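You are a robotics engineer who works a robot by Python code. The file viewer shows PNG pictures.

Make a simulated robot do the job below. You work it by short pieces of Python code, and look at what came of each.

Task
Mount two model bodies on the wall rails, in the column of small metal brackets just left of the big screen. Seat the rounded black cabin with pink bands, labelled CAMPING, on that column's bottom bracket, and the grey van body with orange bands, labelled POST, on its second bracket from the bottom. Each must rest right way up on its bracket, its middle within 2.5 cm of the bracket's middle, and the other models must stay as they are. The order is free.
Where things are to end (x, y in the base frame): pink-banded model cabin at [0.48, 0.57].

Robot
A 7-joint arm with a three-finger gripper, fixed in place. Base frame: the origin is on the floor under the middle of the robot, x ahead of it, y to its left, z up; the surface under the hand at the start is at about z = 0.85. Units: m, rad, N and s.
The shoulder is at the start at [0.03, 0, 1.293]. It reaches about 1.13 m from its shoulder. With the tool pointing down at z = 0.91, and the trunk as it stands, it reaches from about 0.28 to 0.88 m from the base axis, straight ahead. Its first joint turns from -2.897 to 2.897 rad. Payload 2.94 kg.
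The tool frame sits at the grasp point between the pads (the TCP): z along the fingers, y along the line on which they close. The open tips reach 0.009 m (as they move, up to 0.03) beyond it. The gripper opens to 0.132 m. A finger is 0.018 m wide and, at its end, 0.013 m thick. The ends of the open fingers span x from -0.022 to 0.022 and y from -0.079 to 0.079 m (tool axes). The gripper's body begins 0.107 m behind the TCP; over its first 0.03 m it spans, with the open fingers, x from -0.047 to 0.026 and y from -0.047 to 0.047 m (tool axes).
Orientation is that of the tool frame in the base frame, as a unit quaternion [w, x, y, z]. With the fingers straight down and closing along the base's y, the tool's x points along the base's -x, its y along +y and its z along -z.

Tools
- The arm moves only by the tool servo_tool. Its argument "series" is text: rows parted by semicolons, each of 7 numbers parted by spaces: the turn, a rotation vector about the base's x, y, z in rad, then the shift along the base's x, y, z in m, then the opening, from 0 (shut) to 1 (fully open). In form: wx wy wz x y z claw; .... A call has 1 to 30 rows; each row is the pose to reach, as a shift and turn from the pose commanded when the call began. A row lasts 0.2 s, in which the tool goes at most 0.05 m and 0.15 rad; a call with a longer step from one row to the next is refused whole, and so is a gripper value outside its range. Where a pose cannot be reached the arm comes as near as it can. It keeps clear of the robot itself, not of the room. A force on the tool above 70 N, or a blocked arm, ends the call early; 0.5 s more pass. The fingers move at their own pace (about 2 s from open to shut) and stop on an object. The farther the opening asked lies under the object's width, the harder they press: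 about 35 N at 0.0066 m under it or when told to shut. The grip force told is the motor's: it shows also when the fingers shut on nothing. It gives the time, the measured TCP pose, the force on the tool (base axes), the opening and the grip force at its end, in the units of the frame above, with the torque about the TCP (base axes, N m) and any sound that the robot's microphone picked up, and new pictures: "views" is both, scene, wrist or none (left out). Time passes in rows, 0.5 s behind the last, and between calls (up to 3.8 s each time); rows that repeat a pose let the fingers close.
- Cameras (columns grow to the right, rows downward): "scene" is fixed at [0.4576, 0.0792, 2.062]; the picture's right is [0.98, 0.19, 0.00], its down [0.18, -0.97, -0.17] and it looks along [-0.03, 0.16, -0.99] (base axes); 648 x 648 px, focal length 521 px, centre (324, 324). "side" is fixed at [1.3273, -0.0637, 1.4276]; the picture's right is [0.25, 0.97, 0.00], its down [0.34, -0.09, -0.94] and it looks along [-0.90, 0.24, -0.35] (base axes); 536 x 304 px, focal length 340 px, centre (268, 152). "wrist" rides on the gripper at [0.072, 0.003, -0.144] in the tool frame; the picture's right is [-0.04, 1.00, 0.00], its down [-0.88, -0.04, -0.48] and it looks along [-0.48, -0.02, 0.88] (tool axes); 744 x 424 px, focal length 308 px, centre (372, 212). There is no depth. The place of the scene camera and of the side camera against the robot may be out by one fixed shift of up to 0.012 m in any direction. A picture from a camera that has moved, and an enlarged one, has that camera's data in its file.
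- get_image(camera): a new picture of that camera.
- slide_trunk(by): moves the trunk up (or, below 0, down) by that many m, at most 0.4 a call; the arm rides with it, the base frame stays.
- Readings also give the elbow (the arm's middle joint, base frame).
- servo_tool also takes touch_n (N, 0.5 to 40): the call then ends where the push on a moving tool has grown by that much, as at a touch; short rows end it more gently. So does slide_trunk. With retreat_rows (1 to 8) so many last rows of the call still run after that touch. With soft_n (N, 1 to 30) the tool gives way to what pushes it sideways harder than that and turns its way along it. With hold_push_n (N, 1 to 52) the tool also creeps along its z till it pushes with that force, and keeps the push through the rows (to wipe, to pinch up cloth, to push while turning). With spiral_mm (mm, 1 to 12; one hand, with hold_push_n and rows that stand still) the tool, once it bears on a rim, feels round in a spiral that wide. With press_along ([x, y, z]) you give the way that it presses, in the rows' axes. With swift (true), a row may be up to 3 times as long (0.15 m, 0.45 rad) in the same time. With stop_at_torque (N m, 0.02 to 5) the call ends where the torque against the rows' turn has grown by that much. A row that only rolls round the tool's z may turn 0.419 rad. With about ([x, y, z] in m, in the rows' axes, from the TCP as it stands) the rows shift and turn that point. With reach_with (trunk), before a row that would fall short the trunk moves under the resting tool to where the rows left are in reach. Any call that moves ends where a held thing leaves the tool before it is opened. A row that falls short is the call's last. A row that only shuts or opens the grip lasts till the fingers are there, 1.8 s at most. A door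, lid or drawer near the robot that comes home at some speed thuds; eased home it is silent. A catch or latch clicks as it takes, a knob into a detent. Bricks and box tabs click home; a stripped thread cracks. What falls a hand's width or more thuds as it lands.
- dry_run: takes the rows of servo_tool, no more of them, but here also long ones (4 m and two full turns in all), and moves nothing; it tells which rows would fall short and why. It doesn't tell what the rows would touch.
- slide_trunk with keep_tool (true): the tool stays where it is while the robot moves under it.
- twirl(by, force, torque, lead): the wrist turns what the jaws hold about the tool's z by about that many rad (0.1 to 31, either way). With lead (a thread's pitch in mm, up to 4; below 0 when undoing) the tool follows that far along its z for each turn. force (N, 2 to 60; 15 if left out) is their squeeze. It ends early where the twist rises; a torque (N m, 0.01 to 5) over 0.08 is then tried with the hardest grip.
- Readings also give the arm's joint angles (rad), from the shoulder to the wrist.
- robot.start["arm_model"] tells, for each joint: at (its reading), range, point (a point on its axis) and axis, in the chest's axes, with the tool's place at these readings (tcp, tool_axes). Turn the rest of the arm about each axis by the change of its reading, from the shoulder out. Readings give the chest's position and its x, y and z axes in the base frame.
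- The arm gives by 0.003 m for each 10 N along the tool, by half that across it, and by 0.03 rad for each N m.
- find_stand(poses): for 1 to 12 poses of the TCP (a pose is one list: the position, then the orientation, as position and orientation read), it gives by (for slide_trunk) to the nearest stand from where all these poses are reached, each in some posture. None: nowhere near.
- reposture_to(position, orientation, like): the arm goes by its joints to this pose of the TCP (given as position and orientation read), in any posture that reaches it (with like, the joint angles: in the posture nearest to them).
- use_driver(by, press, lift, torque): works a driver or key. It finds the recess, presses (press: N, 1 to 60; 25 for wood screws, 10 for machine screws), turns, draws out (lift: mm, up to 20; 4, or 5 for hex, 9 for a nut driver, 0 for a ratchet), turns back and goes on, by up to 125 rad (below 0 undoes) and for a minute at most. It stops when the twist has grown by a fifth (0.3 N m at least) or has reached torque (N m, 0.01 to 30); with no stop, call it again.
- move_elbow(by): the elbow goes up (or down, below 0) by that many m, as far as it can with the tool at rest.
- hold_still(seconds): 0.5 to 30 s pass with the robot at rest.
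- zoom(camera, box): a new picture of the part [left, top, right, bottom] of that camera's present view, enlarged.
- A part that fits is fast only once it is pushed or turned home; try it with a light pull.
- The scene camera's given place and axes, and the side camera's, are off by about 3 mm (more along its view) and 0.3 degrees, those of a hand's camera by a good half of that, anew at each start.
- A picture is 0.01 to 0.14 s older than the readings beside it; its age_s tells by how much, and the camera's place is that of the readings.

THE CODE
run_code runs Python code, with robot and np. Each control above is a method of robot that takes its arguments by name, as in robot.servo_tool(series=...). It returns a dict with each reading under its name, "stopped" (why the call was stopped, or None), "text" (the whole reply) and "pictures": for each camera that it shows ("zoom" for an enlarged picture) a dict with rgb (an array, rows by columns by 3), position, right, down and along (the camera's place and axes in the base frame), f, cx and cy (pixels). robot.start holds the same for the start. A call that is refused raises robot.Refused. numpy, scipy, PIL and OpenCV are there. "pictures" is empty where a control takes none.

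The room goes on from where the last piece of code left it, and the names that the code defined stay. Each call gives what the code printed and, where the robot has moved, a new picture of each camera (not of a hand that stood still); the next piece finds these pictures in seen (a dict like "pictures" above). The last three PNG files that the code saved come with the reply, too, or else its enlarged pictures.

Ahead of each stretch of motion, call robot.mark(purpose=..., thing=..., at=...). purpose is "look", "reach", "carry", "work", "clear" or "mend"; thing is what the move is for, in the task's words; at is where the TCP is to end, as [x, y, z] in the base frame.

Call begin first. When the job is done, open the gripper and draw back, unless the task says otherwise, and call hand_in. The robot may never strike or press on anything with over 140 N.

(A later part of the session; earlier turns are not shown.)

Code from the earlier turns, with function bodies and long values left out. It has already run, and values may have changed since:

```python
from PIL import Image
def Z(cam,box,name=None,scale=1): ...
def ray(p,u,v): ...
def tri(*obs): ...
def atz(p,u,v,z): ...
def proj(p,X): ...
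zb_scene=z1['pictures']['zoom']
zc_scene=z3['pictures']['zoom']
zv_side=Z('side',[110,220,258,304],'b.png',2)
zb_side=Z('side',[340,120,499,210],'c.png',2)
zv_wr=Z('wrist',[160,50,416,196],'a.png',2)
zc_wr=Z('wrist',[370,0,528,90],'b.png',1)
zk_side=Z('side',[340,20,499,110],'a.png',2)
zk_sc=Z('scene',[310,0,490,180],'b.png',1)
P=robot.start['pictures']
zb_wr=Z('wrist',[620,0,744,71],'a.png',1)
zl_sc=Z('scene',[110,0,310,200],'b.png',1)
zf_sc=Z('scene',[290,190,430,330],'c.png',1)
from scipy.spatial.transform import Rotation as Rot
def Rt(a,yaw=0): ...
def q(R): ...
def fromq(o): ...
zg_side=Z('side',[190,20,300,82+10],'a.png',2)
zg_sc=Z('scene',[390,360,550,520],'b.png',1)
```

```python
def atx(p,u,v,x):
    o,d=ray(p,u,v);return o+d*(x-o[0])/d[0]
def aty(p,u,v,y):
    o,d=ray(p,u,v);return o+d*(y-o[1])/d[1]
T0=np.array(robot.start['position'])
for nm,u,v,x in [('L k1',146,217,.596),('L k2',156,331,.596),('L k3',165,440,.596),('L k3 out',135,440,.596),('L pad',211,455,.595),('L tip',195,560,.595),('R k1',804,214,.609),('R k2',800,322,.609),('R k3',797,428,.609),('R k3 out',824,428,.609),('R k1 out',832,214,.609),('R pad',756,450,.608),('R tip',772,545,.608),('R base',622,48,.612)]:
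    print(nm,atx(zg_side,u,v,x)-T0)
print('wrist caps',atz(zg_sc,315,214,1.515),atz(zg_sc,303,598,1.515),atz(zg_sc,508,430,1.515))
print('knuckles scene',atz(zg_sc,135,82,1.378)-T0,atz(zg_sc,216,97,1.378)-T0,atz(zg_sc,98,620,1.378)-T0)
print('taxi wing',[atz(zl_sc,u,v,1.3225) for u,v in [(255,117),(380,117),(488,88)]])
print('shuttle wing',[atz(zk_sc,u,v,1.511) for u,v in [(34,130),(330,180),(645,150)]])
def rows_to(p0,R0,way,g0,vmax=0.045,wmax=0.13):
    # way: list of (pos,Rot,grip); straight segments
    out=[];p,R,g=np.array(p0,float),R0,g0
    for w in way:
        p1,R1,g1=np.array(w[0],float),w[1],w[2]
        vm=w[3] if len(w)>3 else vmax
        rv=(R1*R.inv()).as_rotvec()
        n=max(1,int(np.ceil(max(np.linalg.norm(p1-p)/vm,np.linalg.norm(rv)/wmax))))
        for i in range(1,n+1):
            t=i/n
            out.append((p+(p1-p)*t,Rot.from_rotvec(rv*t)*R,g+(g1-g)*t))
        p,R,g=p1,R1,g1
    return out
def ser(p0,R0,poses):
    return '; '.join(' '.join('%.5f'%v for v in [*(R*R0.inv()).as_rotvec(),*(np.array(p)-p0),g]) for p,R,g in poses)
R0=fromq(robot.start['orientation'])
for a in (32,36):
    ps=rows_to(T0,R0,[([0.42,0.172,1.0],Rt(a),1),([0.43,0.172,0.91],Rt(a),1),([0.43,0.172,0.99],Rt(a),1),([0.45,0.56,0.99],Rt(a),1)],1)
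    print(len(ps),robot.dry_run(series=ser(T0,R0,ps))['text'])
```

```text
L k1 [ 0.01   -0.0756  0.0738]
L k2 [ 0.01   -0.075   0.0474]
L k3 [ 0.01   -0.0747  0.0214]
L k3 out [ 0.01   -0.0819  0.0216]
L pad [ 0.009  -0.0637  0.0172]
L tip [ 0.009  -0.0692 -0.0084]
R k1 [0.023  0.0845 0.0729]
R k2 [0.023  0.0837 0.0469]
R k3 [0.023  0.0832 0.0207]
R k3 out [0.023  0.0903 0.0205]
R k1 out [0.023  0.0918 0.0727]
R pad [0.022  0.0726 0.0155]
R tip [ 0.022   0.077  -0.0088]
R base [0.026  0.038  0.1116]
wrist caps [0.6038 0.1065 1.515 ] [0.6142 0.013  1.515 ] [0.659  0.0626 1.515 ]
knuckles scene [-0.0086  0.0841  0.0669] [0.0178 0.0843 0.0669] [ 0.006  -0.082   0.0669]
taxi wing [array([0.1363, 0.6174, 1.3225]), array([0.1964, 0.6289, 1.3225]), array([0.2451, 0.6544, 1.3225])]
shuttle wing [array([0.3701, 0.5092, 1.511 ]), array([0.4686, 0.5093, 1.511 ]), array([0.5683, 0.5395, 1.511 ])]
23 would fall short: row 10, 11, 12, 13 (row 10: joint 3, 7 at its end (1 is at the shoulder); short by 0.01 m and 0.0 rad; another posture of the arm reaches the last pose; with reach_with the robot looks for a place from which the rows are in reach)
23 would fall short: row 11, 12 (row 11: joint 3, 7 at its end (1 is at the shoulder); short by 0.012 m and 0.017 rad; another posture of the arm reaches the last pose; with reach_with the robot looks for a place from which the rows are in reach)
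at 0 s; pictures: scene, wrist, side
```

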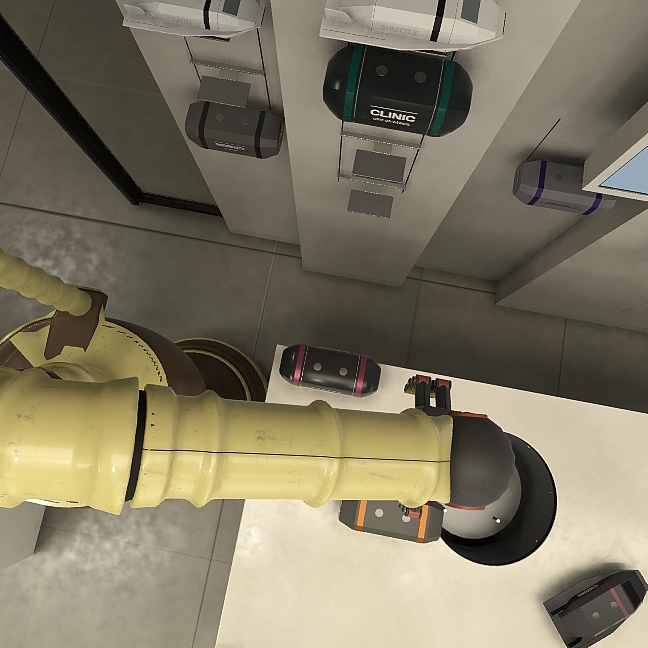

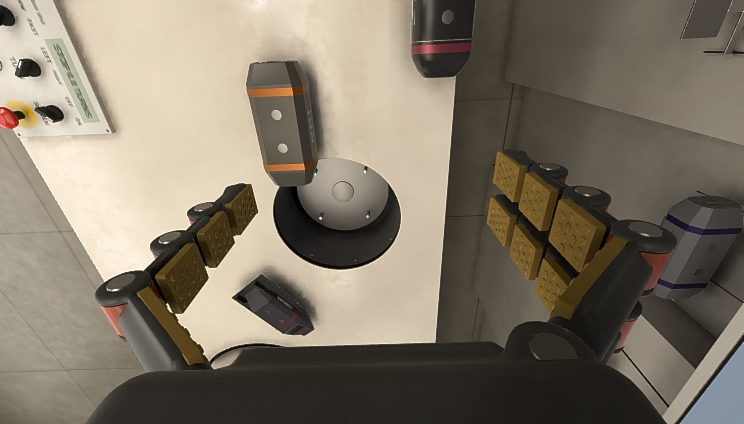

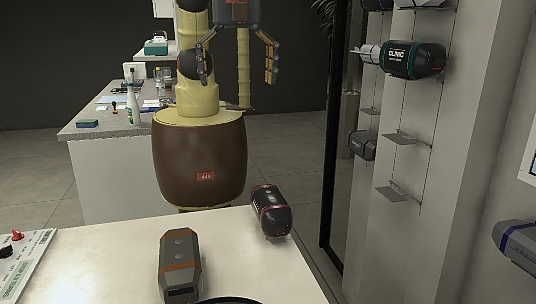

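```python
from scipy.optimize import least_squares
AM=robot.start['arm_model']
q0=np.array(AM['at']);PT=np.array(AM['point']);AX=np.array(AM['axis']);AX/=np.linalg.norm(AX,axis=1)[:,None]
RG=np.array(AM['range'])
CP=np.array(robot.start['chest position']);CA=np.array(robot.start['chest axes']).T
TA=Rot.from_matrix(np.array(AM['tool_axes']).T)
def fk(qq,dz=0):
    R=np.eye(3);t=np.zeros(3);pts=[]
    for i in range(7):
        pts.append(R@PT[i]+t)
        Ri=Rot.from_rotvec(AX[i]*(qq[i]-q0[i])).as_matrix()
        t=t+R@(PT[i]-Ri@PT[i]);R=R@Ri
    p=R@np.array(AM['tcp'])+t
    c=CP+[0,0,dz]
    return CA@p+c,Rot.from_matrix(CA@R)*TA,[CA@x+c for x in pts]
print(fk(q0)[0],q(fk(q0)[1]))
def ik(p,R,qi,dz=0):
    def f(qq):
        a,b,_=fk(qq,dz)
        return np.r_[(a-p)*10,(b*R.inv()).as_rotvec()*3,(qq-qi)*0.01]
    r=least_squares(f,np.clip(qi,RG[:,0]+1e-3,RG[:,1]-1e-3),bounds=(RG[:,0],RG[:,1]))
    return r.x,np.linalg.norm(r.fun[:6])
qi=np.array([-0.7,0.5,1.0,2.2,0.5,-1.2,-0.5])
for p in [[0.41,0.172,0.99],[0.43,0.172,0.91],[0.43,0.172,0.99],[0.44,0.35,0.99],[0.45,0.556,0.99],[0.35,0.556,1.02],[0.35,0.45,1.02],[0.45,0.2,1.0],[0.55,0,1.0],[0.61,-0.096,0.905],[0.55,0.1,1.1],[0.45,0.4,1.17],[0.45,0.556,1.17],[0.35,0.556,1.2]]:
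    qi,e=ik(np.array(p),Rt(33),qi)
    print(p,qi,round(e,4),'elbow',fk(qi)[2][3],'wrist',fk(qi)[2][5])
```

```text
[0.58   0.0594 1.314 ] [0.001699938174560771, -2.5759135041478324e-05, 0.999998534744766, 0.00020013742965727127]
[0.41, 0.172, 0.99] [-0.8365  0.2659  0.9456  2.1534  0.7499 -1.1519  0.1808] 0.0 elbow [0.2193 0.2097 1.5477] wrist [0.1852 0.172  1.1359]
[0.43, 0.172, 0.91] [-0.7761  0.4845  1.0254  1.9364  0.6749 -1.2238  0.2253] 0.0 elbow [0.2653 0.2309 1.4622] wrist [0.2052 0.172  1.0559]
[0.43, 0.172, 0.99] [-0.7761  0.2823  0.9195  2.1372  0.7028 -1.1409  0.1516] 0.0 elbow [0.2338 0.2001 1.5489] wrist [0.2052 0.172  1.1359]
[0.44, 0.35, 0.99] [-1.0838  0.454   0.7088  1.8943  1.1352 -0.9572 -0.0915] 0.0001 elbow [0.1795 0.2825 1.5438] wrist [0.2152 0.35   1.1359]
[0.45, 0.556, 0.99] [-1.2329  0.7632  0.4496  1.4963  1.5405 -0.9135 -0.5232] 0.0001 elbow [0.1553 0.357  1.4933] wrist [0.2252 0.5559 1.1359]
[0.35, 0.556, 1.02] [-1.4009  0.67    0.4556  1.598   1.6812 -0.9821 -0.502 ] 0.0 elbow [0.0905 0.3533 1.5263] wrist [0.1252 0.556  1.1659]
[0.35, 0.45, 1.02] [-1.362   0.4967  0.583   1.8266  1.5198 -0.9641 -0.2815] 0.0 elbow [0.0969 0.3162 1.5577] wrist [0.1252 0.45   1.1659]
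[0.45, 0.2, 1.0] [-0.7975  0.2991  0.8443  2.1154  0.7492 -1.0787  0.095 ] 0.0001 elbow [0.2301 0.205  1.5608] wrist [0.2252 0.2    1.1459]
[0.55, 0, 1.0] [-0.0006  0.3082  0.8325  2.0845  0.0007 -1.0784  0.0001] 0.0001 elbow [0.3183 0.     1.5608] wrist [ 0.3252 -0.      1.1459]
[0.61, -0.096, 0.905] [ 0.2634  0.6134  0.815   1.7844 -0.2523 -1.0636 -0.0211] 0.0 elbow [ 0.3735 -0.0928  1.4657] wrist [ 0.3852 -0.096   1.0509]
[0.55, 0.1, 1.1] [-0.3268  0.1324  0.6198  2.2484  0.3627 -0.862  -0.0595] 0.0001 elbow [0.2313 0.0681 1.6488] wrist [0.3252 0.1    1.2459]
[0.45, 0.4, 1.17] [-1.1165  0.2732  0.3408  2.0633  1.4583 -0.8609 -0.5593] 0.0001 elbow [0.1278 0.2004 1.6664] wrist [0.2252 0.3999 1.3159]
[0.45, 0.556, 1.17] [-1.2329  0.5506  0.2155  1.7108  1.7179 -0.9271 -0.8149] 0.0 elbow [0.1299 0.2847 1.6152] wrist [0.2252 0.5559 1.3159]
[0.35, 0.556, 1.2] [-1.4009  0.4658  0.2078  1.7886  1.8445 -1.0324 -0.8058] 0.0 elbow [0.0759 0.2683 1.6409] wrist [0.1252 0.5559 1.3459]
at 0 s; pictures: none, as the robot has not moved
```

```python
RA=Rt(33)
pre=np.array([0.425,0.171,0.995])
q1,e=ik(pre,RA,np.array([-0.8,0.3,0.92,2.14,0.7,-1.14,0.15]))
print(q1,e)
N=16
ps=[]
off=T0-fk(q0)[0]
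for i in range(1,N+1):
    t=i/N; sN=0.5*t+0.5*(3*t*t-2*t**3)
    qq=q0+(q1-q0)*sN
    w=max(0,(sN-0.45)/0.55); w=w*w*(3-2*w)*0.5+0.5*w
    qq[4]=q1[4]*w
    p,R,_=fk(qq)
    ps.append((p+off*(1-sN),R,1.0))
ps[-1]=(pre,RA,1.0)
pp,RR=T0,R0
for p,R,g in ps:
    print(p,round(np.linalg.norm(p-pp),3),round((R*RR.inv()).magnitude(),3),(R*R0.inv()).as_rotvec());pp,RR=p,R
rest=rows_to(pre,RA,[([0.439,0.171,0.901],RA,1),([0.439,0.171,0.98],RA,1),([0.46,0.556,0.98],RA,1)],1,vmax=0.049)
print(len(ps+rest),robot.dry_run(series=ser(T0,R0,ps+rest))['text'])
```

```text
[-0.7876  0.2731  0.9095  2.1599  0.7123 -1.142   0.1559] 1.5317301914032406e-06
[0.5931 0.075  1.288 ] 0.028 0.048 [ 0.0067 -0.0417  0.0234]
[0.6001 0.0944 1.2592] 0.035 0.053 [ 0.0135 -0.0854  0.0531]
[0.6051 0.1177 1.2263] 0.041 0.063 [ 0.0235 -0.1369  0.0884]
[0.6068 0.1439 1.1908] 0.044 0.072 [ 0.0374 -0.1947  0.1281]
[0.6037 0.172  1.1545] 0.046 0.078 [ 0.0556 -0.2573  0.1712]
[0.5951 0.2006 1.1189] 0.046 0.083 [ 0.0785 -0.3231  0.2167]
[0.5807 0.2283 1.0857] 0.046 0.087 [ 0.1061 -0.3906  0.2634]
[0.5609 0.2538 1.056 ] 0.044 0.077 [ 0.1475 -0.4549  0.2704]
[0.539  0.2705 1.0308] 0.037 0.086 [ 0.1859 -0.5176  0.2236]
[0.5178 0.2739 1.0104] 0.03 0.096 [ 0.2012 -0.5838  0.1537]
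[0.4982 0.2644 0.9951] 0.027 0.102 [ 0.1892 -0.6553  0.0801]
[0.48   0.2455 0.9857] 0.028 0.102 [ 0.1548 -0.7314  0.0198]
[0.4631 0.2225 0.9823] 0.029 0.096 [ 0.109  -0.8087 -0.0169]
[0.448  0.2004 0.9841] 0.027 0.086 [ 0.0634 -0.8824 -0.0282]
[0.4351 0.1829 0.9891] 0.022 0.074 [ 0.0265 -0.9472 -0.0191]
[0.425 0.171 0.995] 0.017 0.06 [ 0.0018 -0.9988  0.001 ]
28 every row is in reach
at 0 s; pictures: scene, wrist, side
```

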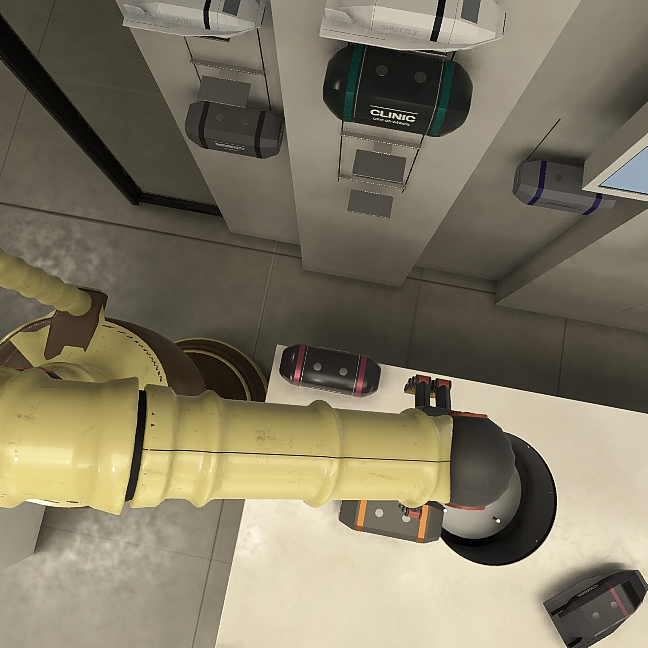

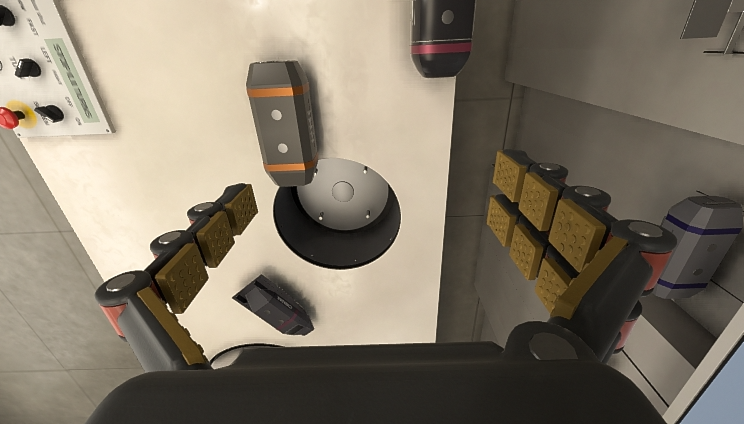

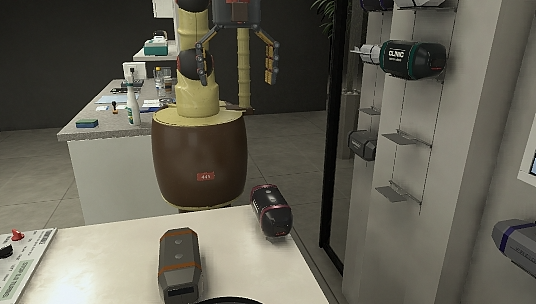

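```python
def smooth(t): 
    t=min(1,max(0,t));return 3*t*t-2*t**3
def bez(P,t):
    P=[np.array(x,float) for x in P]
    while len(P)>1: P=[a+(b-a)*t for a,b in zip(P[:-1],P[1:])]
    return P[0]
N=14
ps=[];qi=q0.copy()
for i in range(1,N+1):
    t=i/N
    p=bez([T0,[0.5,0.10,1.2],[0.425,0.165,1.08],pre],t)
    a=90-57*min(1,t/0.85)
    az=np.degrees(np.arctan2(p[1],p[0]-0.03))
    yaw=az*smooth(t/0.25)*(1-smooth((t-0.45)/0.55))
    R=Rt(a,yaw)
    ps.append((p,R,1.0))
    qi,e=ik(p,R,qi);print(p,round(a),round(yaw,1),qi)
print(robot.dry_run(series=ser(T0,R0,ps+rest))['text'])
```

```text
[0.5678 0.0689 1.2872] 85 1.4 [-0.1321  0.13    0.182   1.7546 -0.0107  0.992   0.1124]
[0.55   0.0784 1.2631] 80 5.2 [-0.1554  0.0523  0.2282  1.8708 -0.0147  0.8236  0.0738]
[0.5329 0.0883 1.2389] 76 9.4 [-0.1756 -0.0157  0.2759  1.9778 -0.0047  0.653   0.0148]
[0.5165 0.0984 1.2147] 71 11.4 [-0.2    -0.0729  0.3266  2.0748 -0.0003  0.4789  0.0006]
[0.501  0.1086 1.1907] 66 13.0 [-0.2269 -0.1182  0.382   2.1607 -0.0006  0.2992  0.0009]
[0.4865 0.1186 1.1668] 61 14.6 [-0.2545 -0.1501  0.4445  2.2335 -0.0019  0.1122  0.0022]
[0.4733 0.1283 1.1433] 56 15.8 [-0.285  -0.158   0.5039  2.2974  0.0638 -0.0869 -0.0552]
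[0.4613 0.1374 1.1201] 52 15.5 [-0.331  -0.1529  0.5827  2.3368  0.1307 -0.2951 -0.0771]
[0.4508 0.1458 1.0975] 47 13.7 [-0.3993 -0.1281  0.6747  2.3499  0.2245 -0.5115 -0.0792]
[0.4419 0.1534 1.0754] 42 10.8 [-0.4923 -0.0826  0.7775  2.3304  0.341  -0.7256 -0.0524]
[0.4347 0.1598 1.054 ] 37 7.3 [-0.6025 -0.0173  0.8821  2.2772  0.4757 -0.9199  0.0002]
[0.4294 0.1651 1.0334] 33 3.8 [-0.7094  0.0619  0.9711  2.1999  0.6118 -1.0687  0.0624]
[0.4261 0.1688 1.0137] 33 1.1 [-0.7653  0.122   0.9967  2.1443  0.6997 -1.0858  0.093 ]
[0.425 0.171 0.995] 33 0.0 [-0.7876  0.1734  1.0242  2.0939  0.7284 -1.1038  0.1187]
every row is in reach
at 0 s; pictures: scene, wrist, side
```

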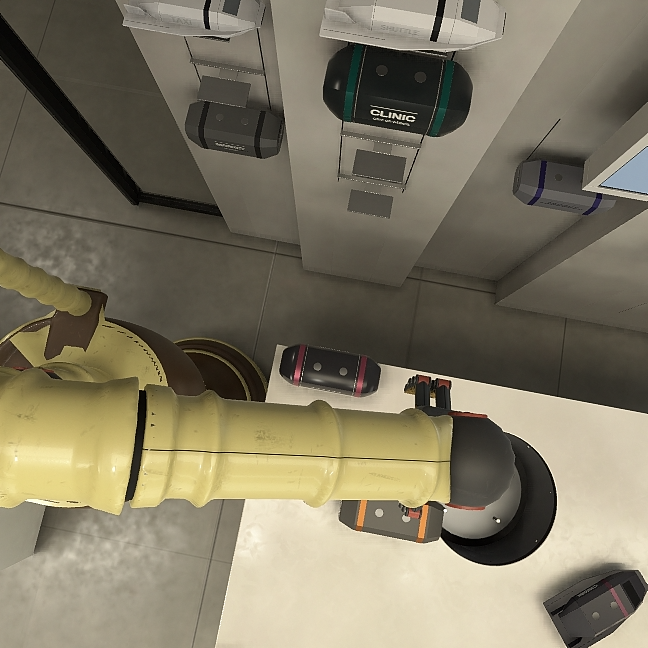

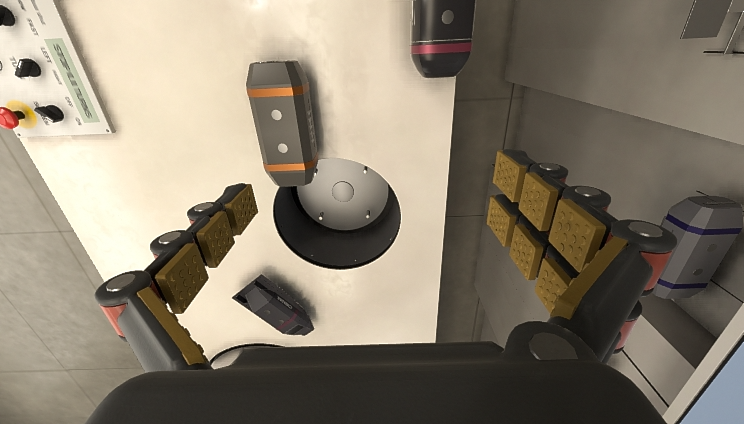

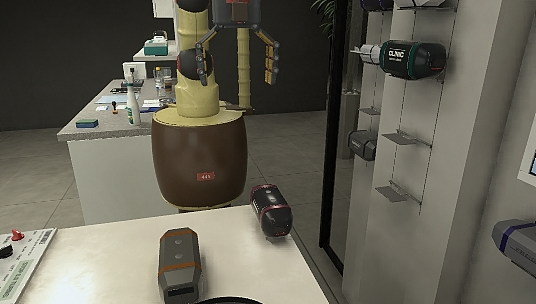

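```python
robot.mark(purpose='reach',thing='black cabin with pink bands, labelled CAMPING',at=[0.439,0.171,0.901])
r=robot.servo_tool(series=ser(T0,R0,ps))
print(r['text'])
print('rot err',(fromq(r['orientation'])*RA.inv()).as_rotvec())
h_sc=Z('scene',[190,270,400,480],'a.png',1)
h_side=Z('side',[190,110,420,240],'b.png',2)
h_wr=Z('wrist',[0,0,744,424],'c.png',2)
```

```text
clock: 3.5
position: [0.4246, 0.1712, 0.9941]
orientation: [0.478, -0.002, 0.878, -0.001]
ft_force: [-0.5, 0.1, -0.8]
torque: [0.0, -0.07, 0.03]
grip_width: 0.132
grip_force: 0.0
joint angles: [-0.789, 0.159, 1.04, 2.1, 0.726, -1.114, 0.122]
elbow: [0.212, 0.1856, 1.5573]
joints allow a turn about the tool's z of: [3.142, -3.142]
trunk travel left (down, up): [-0.357, 0.183]
chest position: [0.004, 0.003, 1.291]
chest axes: [[1.0, 0.0, -0.0026], [0.0, 1.0, -0.0026], [0.0026, 0.0026, 1.0]]
rot err [-0.0037 -0.0023  0.0026]
at 3 s; pictures: scene, wrist, side, a.png, b.png, c.png
```

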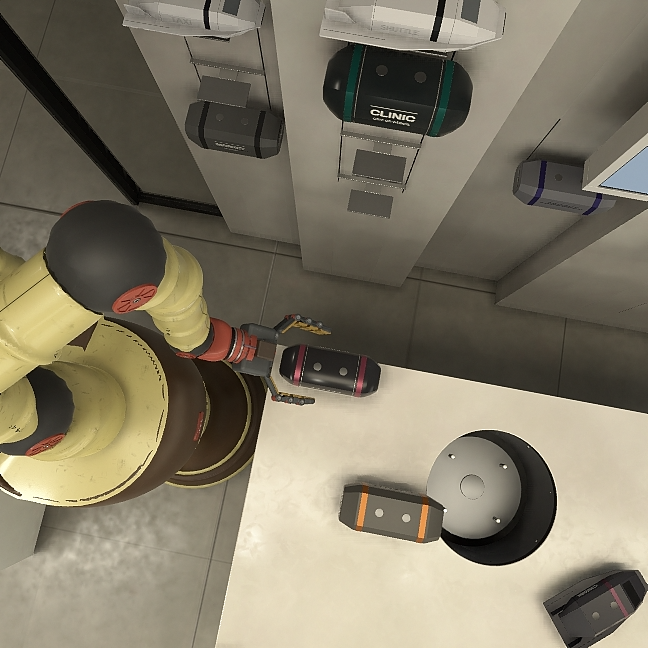

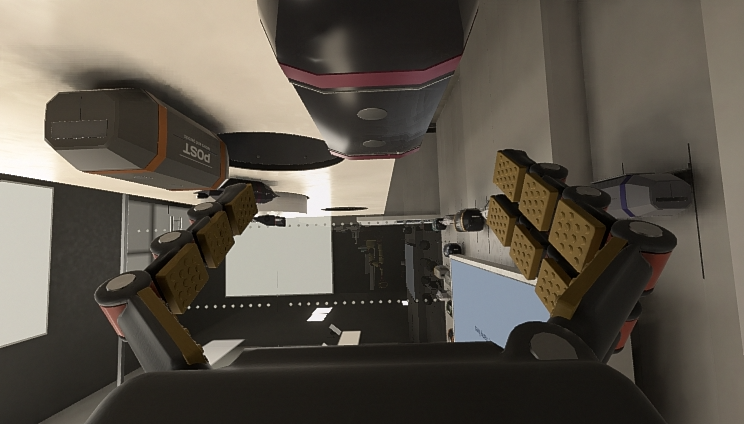

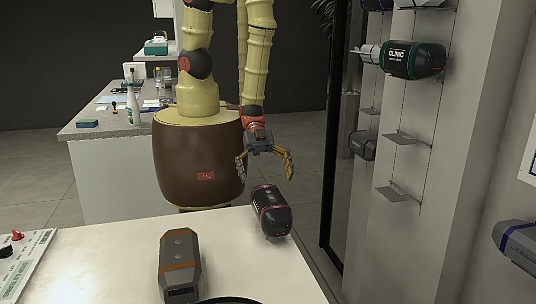

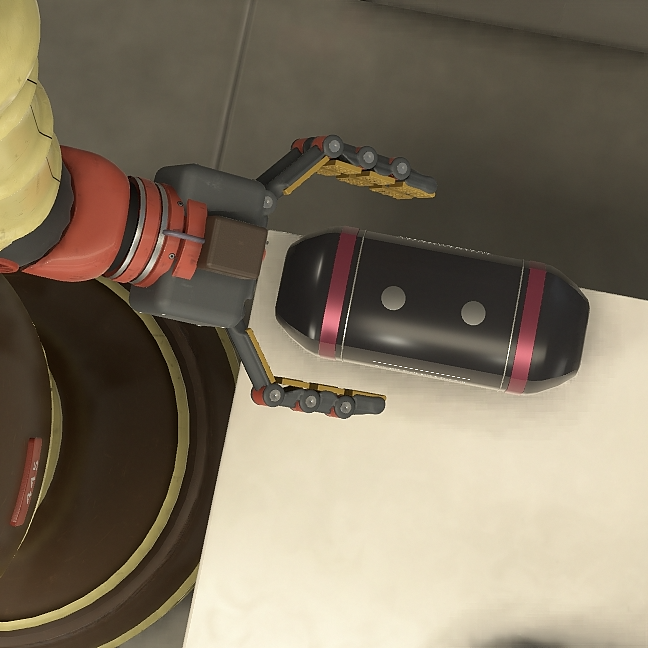

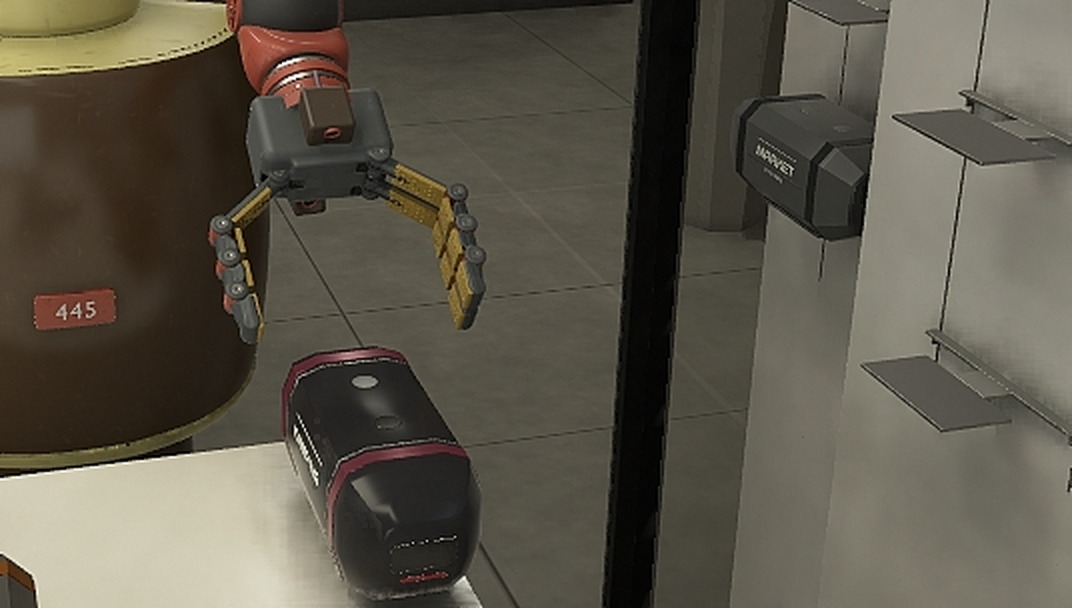

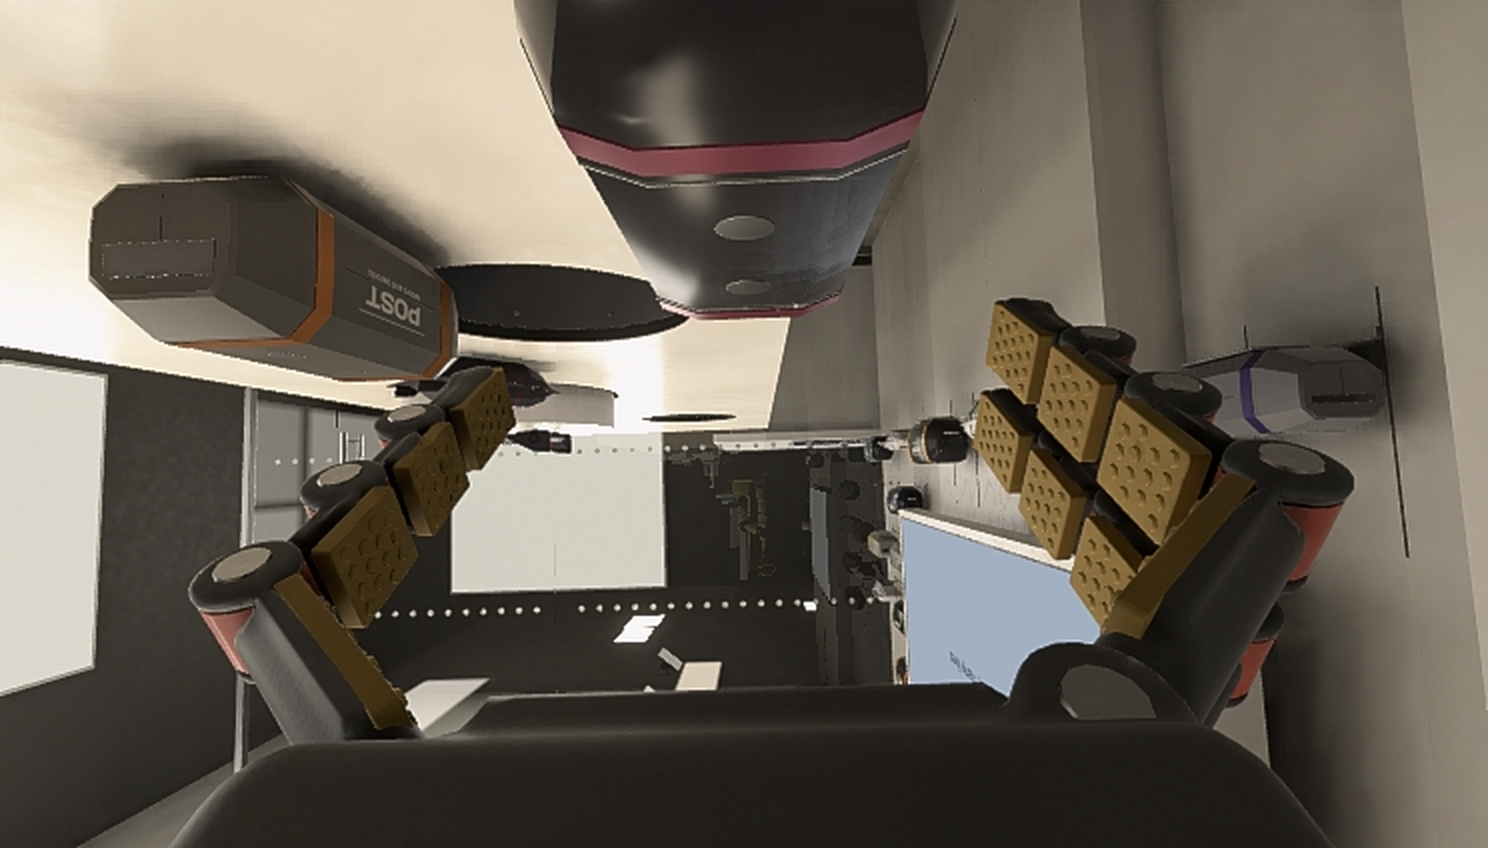

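```python
Tn=np.array(r['position']);Rn=fromq(r['orientation'])
print(h_wr['position'])
print(tri((zc_scene,256.5,305.5),(h_wr,744,227.5)),tri((zc_scene,396.5,332),(h_wr,747.5,287)))
print(tri((zc_wr,366.5,80),(h_wr,747.5,287)))
print('van dot',tri((zv_wr,677,377),(h_wr,287,355)), 'van corners',tri((zv_wr,727,71),(h_wr,218,297)),tri((zv_wr,546,80),(h_wr,109,300)))
for a,b in [((333,145),(459,191)),((368.5,157),(468,222)),((402,167.5),(477,255)),((275,395.5),(222,223)),((311,401),(230,256)),((346,407),(238,289))]:
    x,e=tri((h_sc,*a),(h_side,*b));print(Rn.inv().apply(x-Tn),e, Rn.inv().apply(atx(h_side,*b,x[0])-Tn)[1],Rn.inv().apply(atz(h_sc,*a,x[2])-Tn)[1])
zv_sc=Z('scene',[330,455,450,575],'a.png',1)
```

```text
[0.264  0.172  1.0116]
(array([0.4258, 0.1711, 0.9459]), [0.0004, 0.0004]) (array([0.4823, 0.1712, 0.9451]), [0.0005, 0.0005])
(array([0.484 , 0.1707, 0.9445]), [0.0, 0.0])
van dot (array([ 0.608 , -0.0964,  0.9361]), [0.0009, 0.0009]) van corners (array([ 0.5325, -0.071 ,  0.9249]), [0.0016, 0.0016]) (array([ 0.5322, -0.1204,  0.9245]), [0.001, 0.001])
[-0.0206  0.0816 -0.0748] [0.0015, 0.0015] 0.08317194677140141 0.08019782435642997
[-0.0216  0.0806 -0.0481] [0.0016, 0.0016] 0.08229929754866125 0.0790773182938076
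[-0.0211  0.0802 -0.0216] [0.0014, 0.0014] 0.08161593553339161 0.07880424529394806
[-0.0096 -0.08   -0.0745] [0.0018, 0.0018] -0.07813717792267244 -0.08177856016458553
[-0.0092 -0.079  -0.0481] [0.0018, 0.0018] -0.07722395632100323 -0.08073830210066268
[-0.0094 -0.0783 -0.0221] [0.0018, 0.0018] -0.07646172357214304 -0.08011853157921177
at 3 s; pictures: a.png
```

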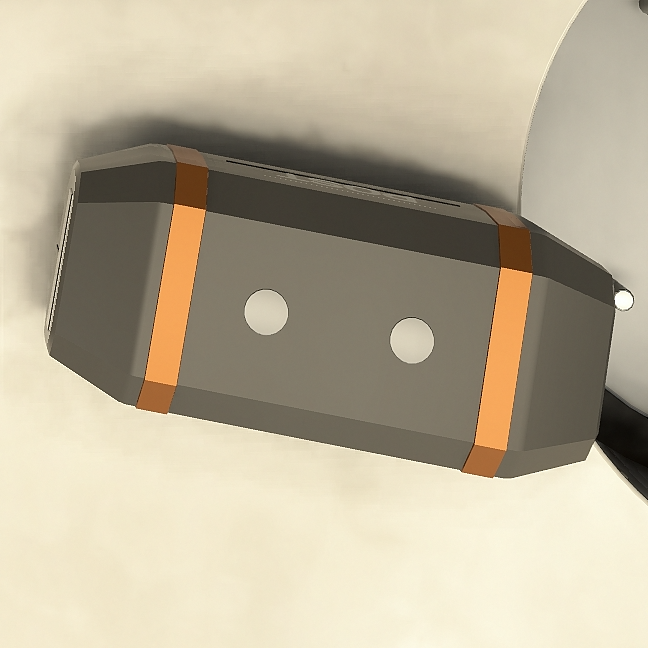

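```python
cmd=[pre.copy(),RA]
def go(poses,**kw):
    r=robot.servo_tool(series=ser(cmd[0],cmd[1],poses),**kw)
    if r['stopped']:
        cmd[0]=np.array(r['position']);cmd[1]=fromq(r['orientation'])
    else:
        cmd[0]=np.array(poses[-1][0],float);cmd[1]=poses[-1][1]
    print('stopped:',r['stopped']);print('\n'.join(l for l in r['text'].split('\n') if not l.startswith(('chest','trunk','joints allow'))))
    return r
G=np.array([0.4385,0.171,0.903])
r=go([([0.4275,0.171,0.972],RA,1),([0.431,0.171,0.946],RA,0.95),([0.4345,0.171,0.924],RA,0.9),([0.437,0.171,0.910],RA,0.87),(G,RA,0.85)])
if not r['stopped'] and np.linalg.norm(r['ft_force'])<4:
    r=go([(G,RA,0.0)])
g_sc=Z('scene',[240,290,400,450],'a.png',1)
g_side=Z('side',[200,160,350,245],'b.png',2)
```

```text
stopped: None
clock: 5.4
position: [0.4372, 0.1701, 0.9054]
orientation: [0.478, -0.003, 0.878, 0.002]
ft_force: [0.6, -0.1, 0.5]
torque: [0.01, -0.04, -0.03]
grip_width: 0.1118
grip_force: 0.0
joint angles: [-0.752, 0.377, 1.18, 1.836, 0.661, -1.19, 0.183]
elbow: [0.254, 0.2085, 1.462]
stopped: None
clock: 7.0
position: [0.4372, 0.1705, 0.9059]
orientation: [0.482, -0.003, 0.876, 0.001]
ft_force: [-0.5, 0.7, 2.8]
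mean force: [0.45, 0.11, 1.18]
torque: [-0.02, 0.04, 0.02]
grip_width: 0.0924
grip_force: 34.0
joint angles: [-0.754, 0.379, 1.182, 1.833, 0.665, -1.197, 0.183]
elbow: [0.2535, 0.2095, 1.457]
at 7 s; pictures: scene, wrist, side, a.png, b.png
```

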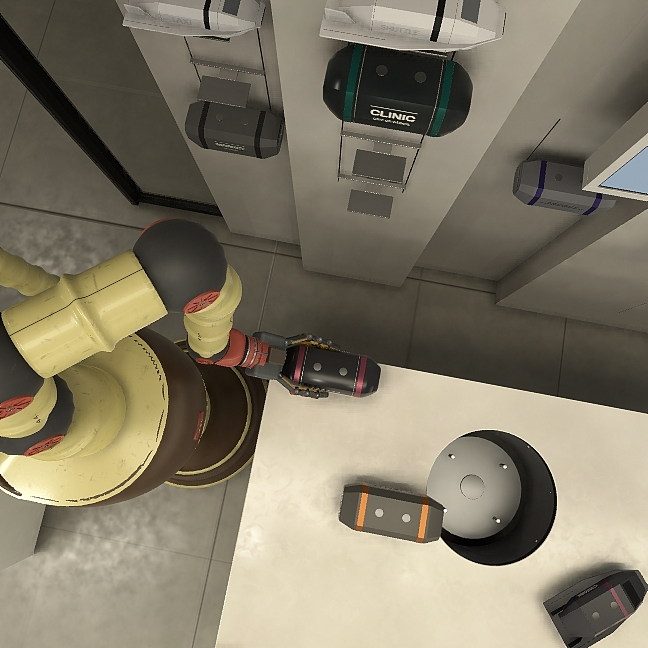

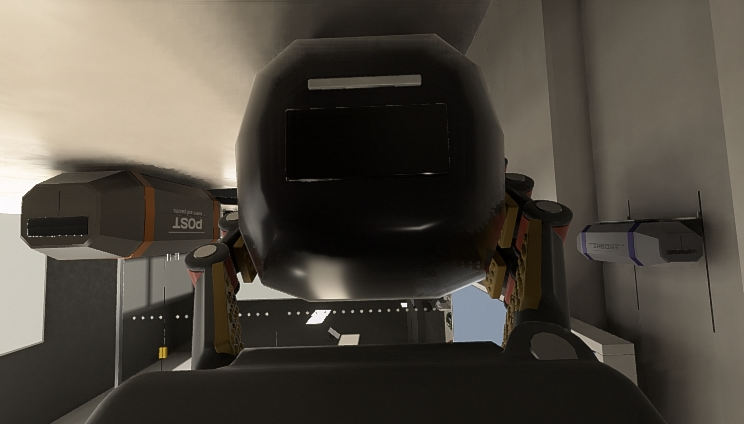

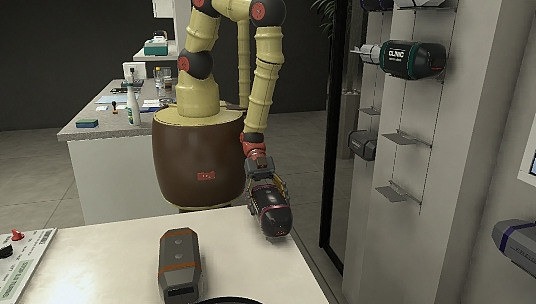

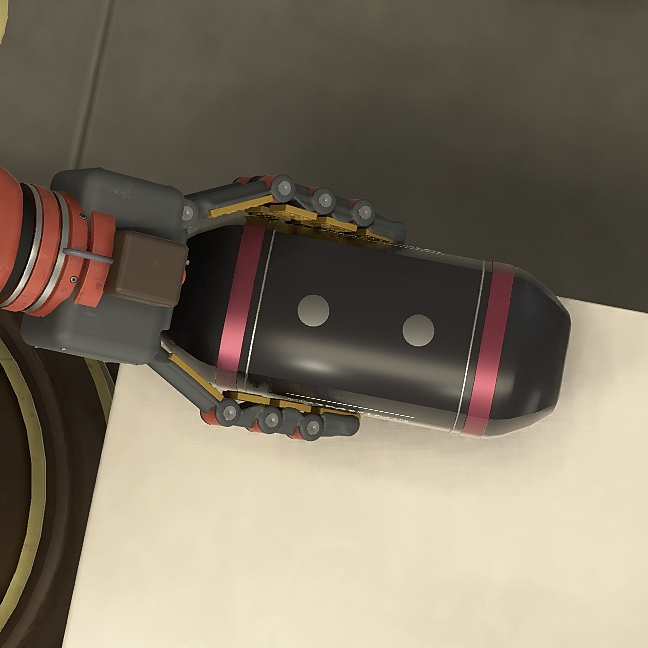

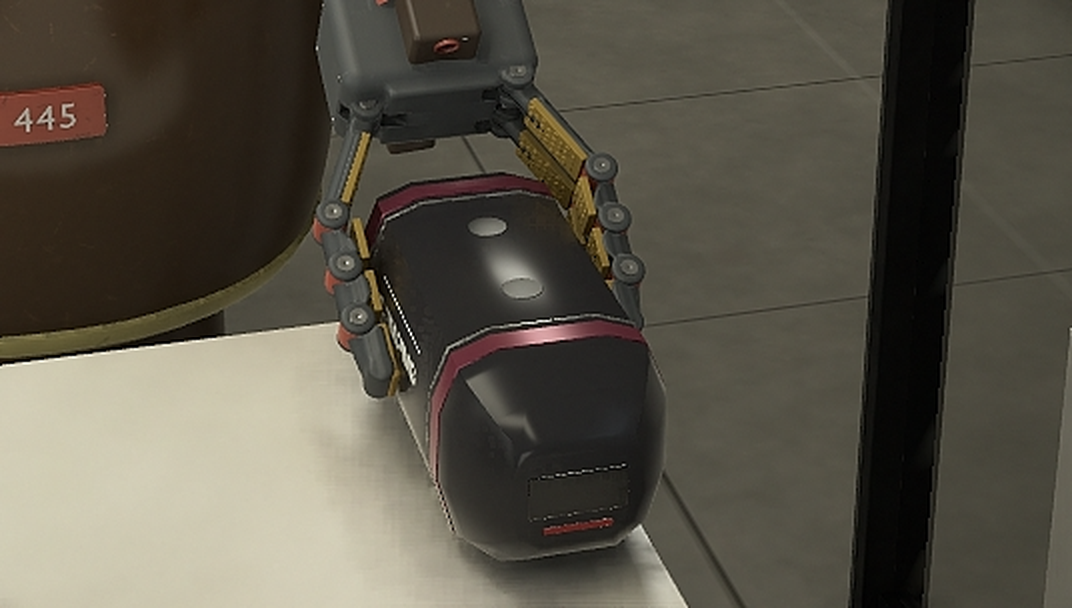

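```python
Tg=np.array(r['position']);Rg=fromq(r['orientation'])
d1=tri((g_sc,313,310.5),(g_side,487,227))[0];d2=tri((g_sc,418,330),(g_side,522,288))[0]
print(d1,d2)
for a,b in [((284,188),(602,165)),((324.5,201),(616,215)),((364,212),(629,267)),((229,412),(332,211)),((272,419.5),(346,262)),((313,426),(358,315))]:
    x,e=tri((g_sc,*a),(g_side,*b));print(Rg.inv().apply(x-Tg),e)
w_grip=seen['wrist']['rgb'].copy()
robot.mark(purpose='carry',thing='black cabin with pink bands, labelled CAMPING',at=[0.458,0.558,0.965])
r=go([(G+[0,0,0.008],RA,0),(G+[0.001,0,0.025],RA,0),(G+[0.002,0.002,0.045],RA,0)])
Image.fromarray(np.vstack([w_grip,robot.get_image(camera='wrist')['pictures']['wrist']['rgb']])).save('a.png')
l_side=Z('side',[200,150,350,235],'b.png',2)
```

```text
[0.4257 0.1728 0.9445] [0.4821 0.1728 0.945 ]
[-0.02    0.0625 -0.058 ] [0.0013, 0.0013]
[-0.0201  0.0618 -0.032 ] [0.0017, 0.0017]
[-0.0197  0.0613 -0.0061] [0.0013, 0.0013]
[-0.0076 -0.0583 -0.0584] [0.0013, 0.0013]
[-0.0083 -0.0574 -0.0322] [0.0016, 0.0016]
[-0.0081 -0.0567 -0.0063] [0.0012, 0.0012]
stopped: None
clock: 8.1
position: [0.4397, 0.1732, 0.9495]
orientation: [0.479, 0.0, 0.878, 0.0]
ft_force: [-0.3, 0.9, -0.6]
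torque: [0.01, 0.02, 0.02]
grip_width: 0.0939
grip_force: 0.4
joint angles: [-0.754, 0.258, 1.122, 1.948, 0.686, -1.141, 0.143]
elbow: [0.2393, 0.1958, 1.5113]
at 8 s; pictures: scene, wrist, side, a.png, b.png
```

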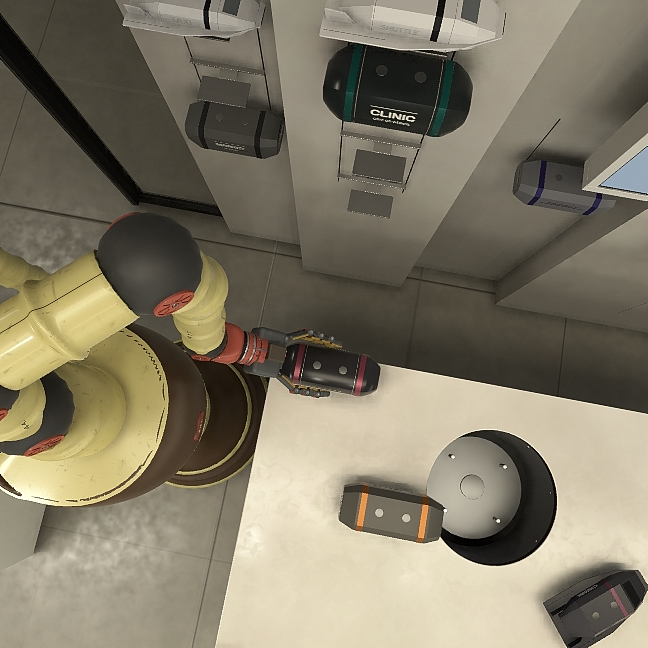

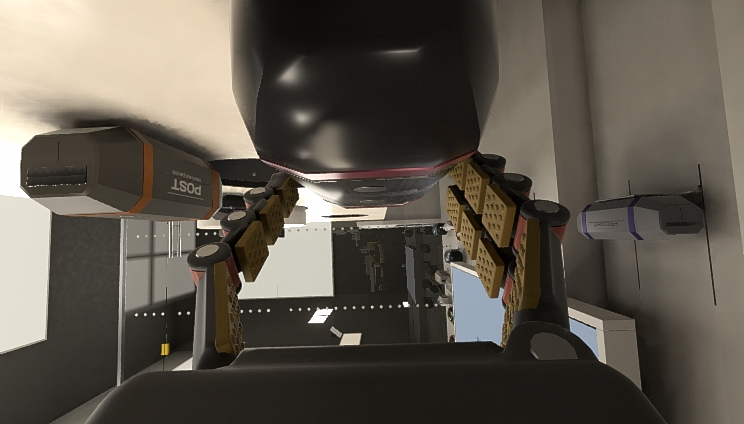

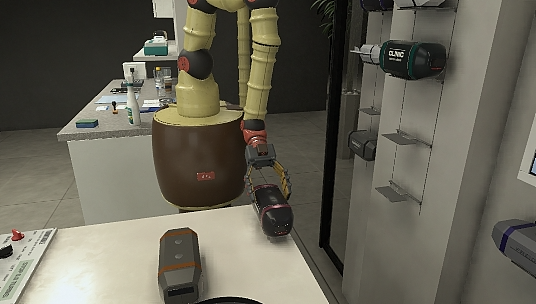

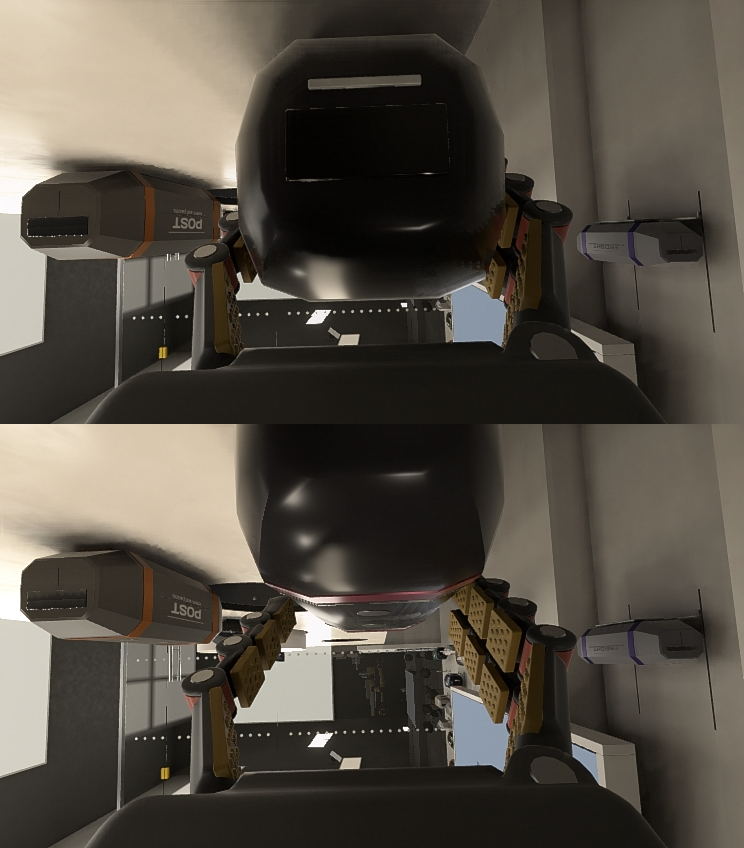

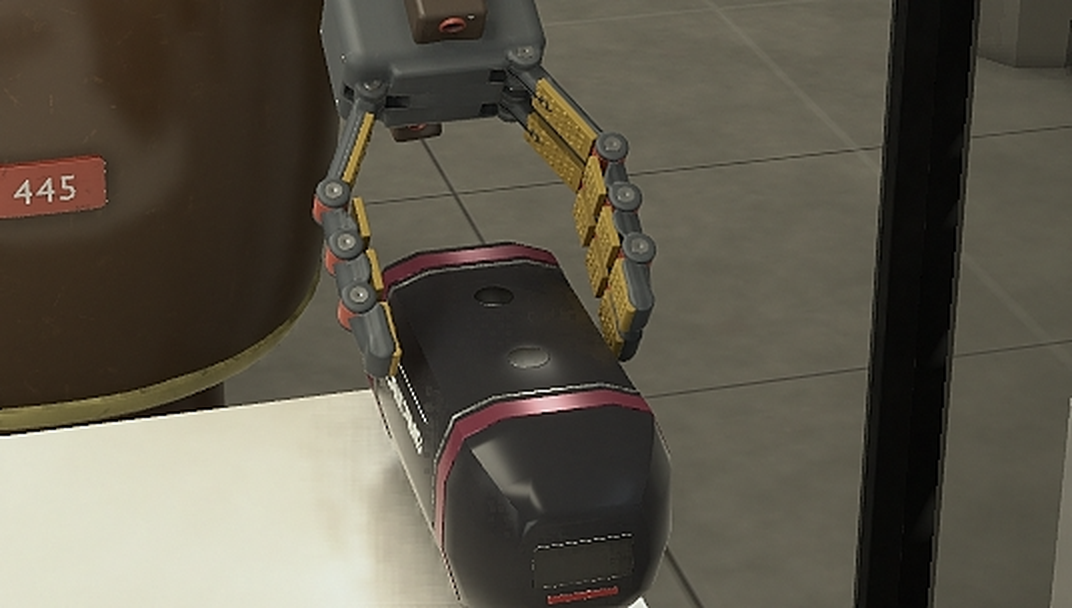

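```python
print(r['text']);print({k:v for k,v in r.items() if k not in('pictures','text')})
print(ser(G,RA,[(G+[0,0,0.008],RA,0),(G+[0.001,0,0.025],RA,0),(G+[0.002,0.002,0.045],RA,0)]))
l_sc=Z('scene',[240,290,400,450],'a.png',1)
l_wr=Z('wrist',[150,60,590,311],'b.png',2)
```

```text
clock: 8.1
position: [0.4397, 0.1732, 0.9495]
orientation: [0.479, 0.0, 0.878, 0.0]
ft_force: [-0.3, 0.9, -0.6]
torque: [0.01, 0.02, 0.02]
grip_width: 0.0939
grip_force: 0.4
joint angles: [-0.754, 0.258, 1.122, 1.948, 0.686, -1.141, 0.143]
elbow: [0.2393, 0.1958, 1.5113]
joints allow a turn about the tool's z of: [2.967, -3.142]
trunk travel left (down, up): [-0.357, 0.183]
chest position: [0.0032, 0.0035, 1.2918]
chest axes: [[1.0, 0.0, -0.0026], [0.0, 1.0, -0.0029], [0.0026, 0.0029, 1.0]]
{'stopped': None, 'clock': 8.1, 'position': [0.4397, 0.1732, 0.9495], 'orientation': [0.479, 0.0, 0.878, 0.0], 'ft_force': [-0.3, 0.9, -0.6], 'torque': [0.01, 0.02, 0.02], 'grip_width': 0.0939, 'grip_force': 0.4, 'joint angles': [-0.754, 0.258, 1.122, 1.948, 0.686, -1.141, 0.143], 'elbow': [0.2393, 0.1958, 1.5113], "joints allow a turn about the tool's z of": [2.967, -3.142], 'trunk travel left (down, up)': [-0.357, 0.183], 'chest position': [0.0032, 0.0035, 1.2918], 'chest axes': [[1.0, 0.0, -0.0026], [0.0, 1.0, -0.0029], [0.0026, 0.0029, 1.0]]}
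0.00000 0.00000 0.00000 0.00000 0.00000 0.00800 0.00000; 0.00000 0.00000 0.00000 0.00100 0.00000 0.02500 0.00000; 0.00000 0.00000 0.00000 0.00200 0.00200 0.04500 0.00000
at 9 s; pictures: a.png, b.png
```

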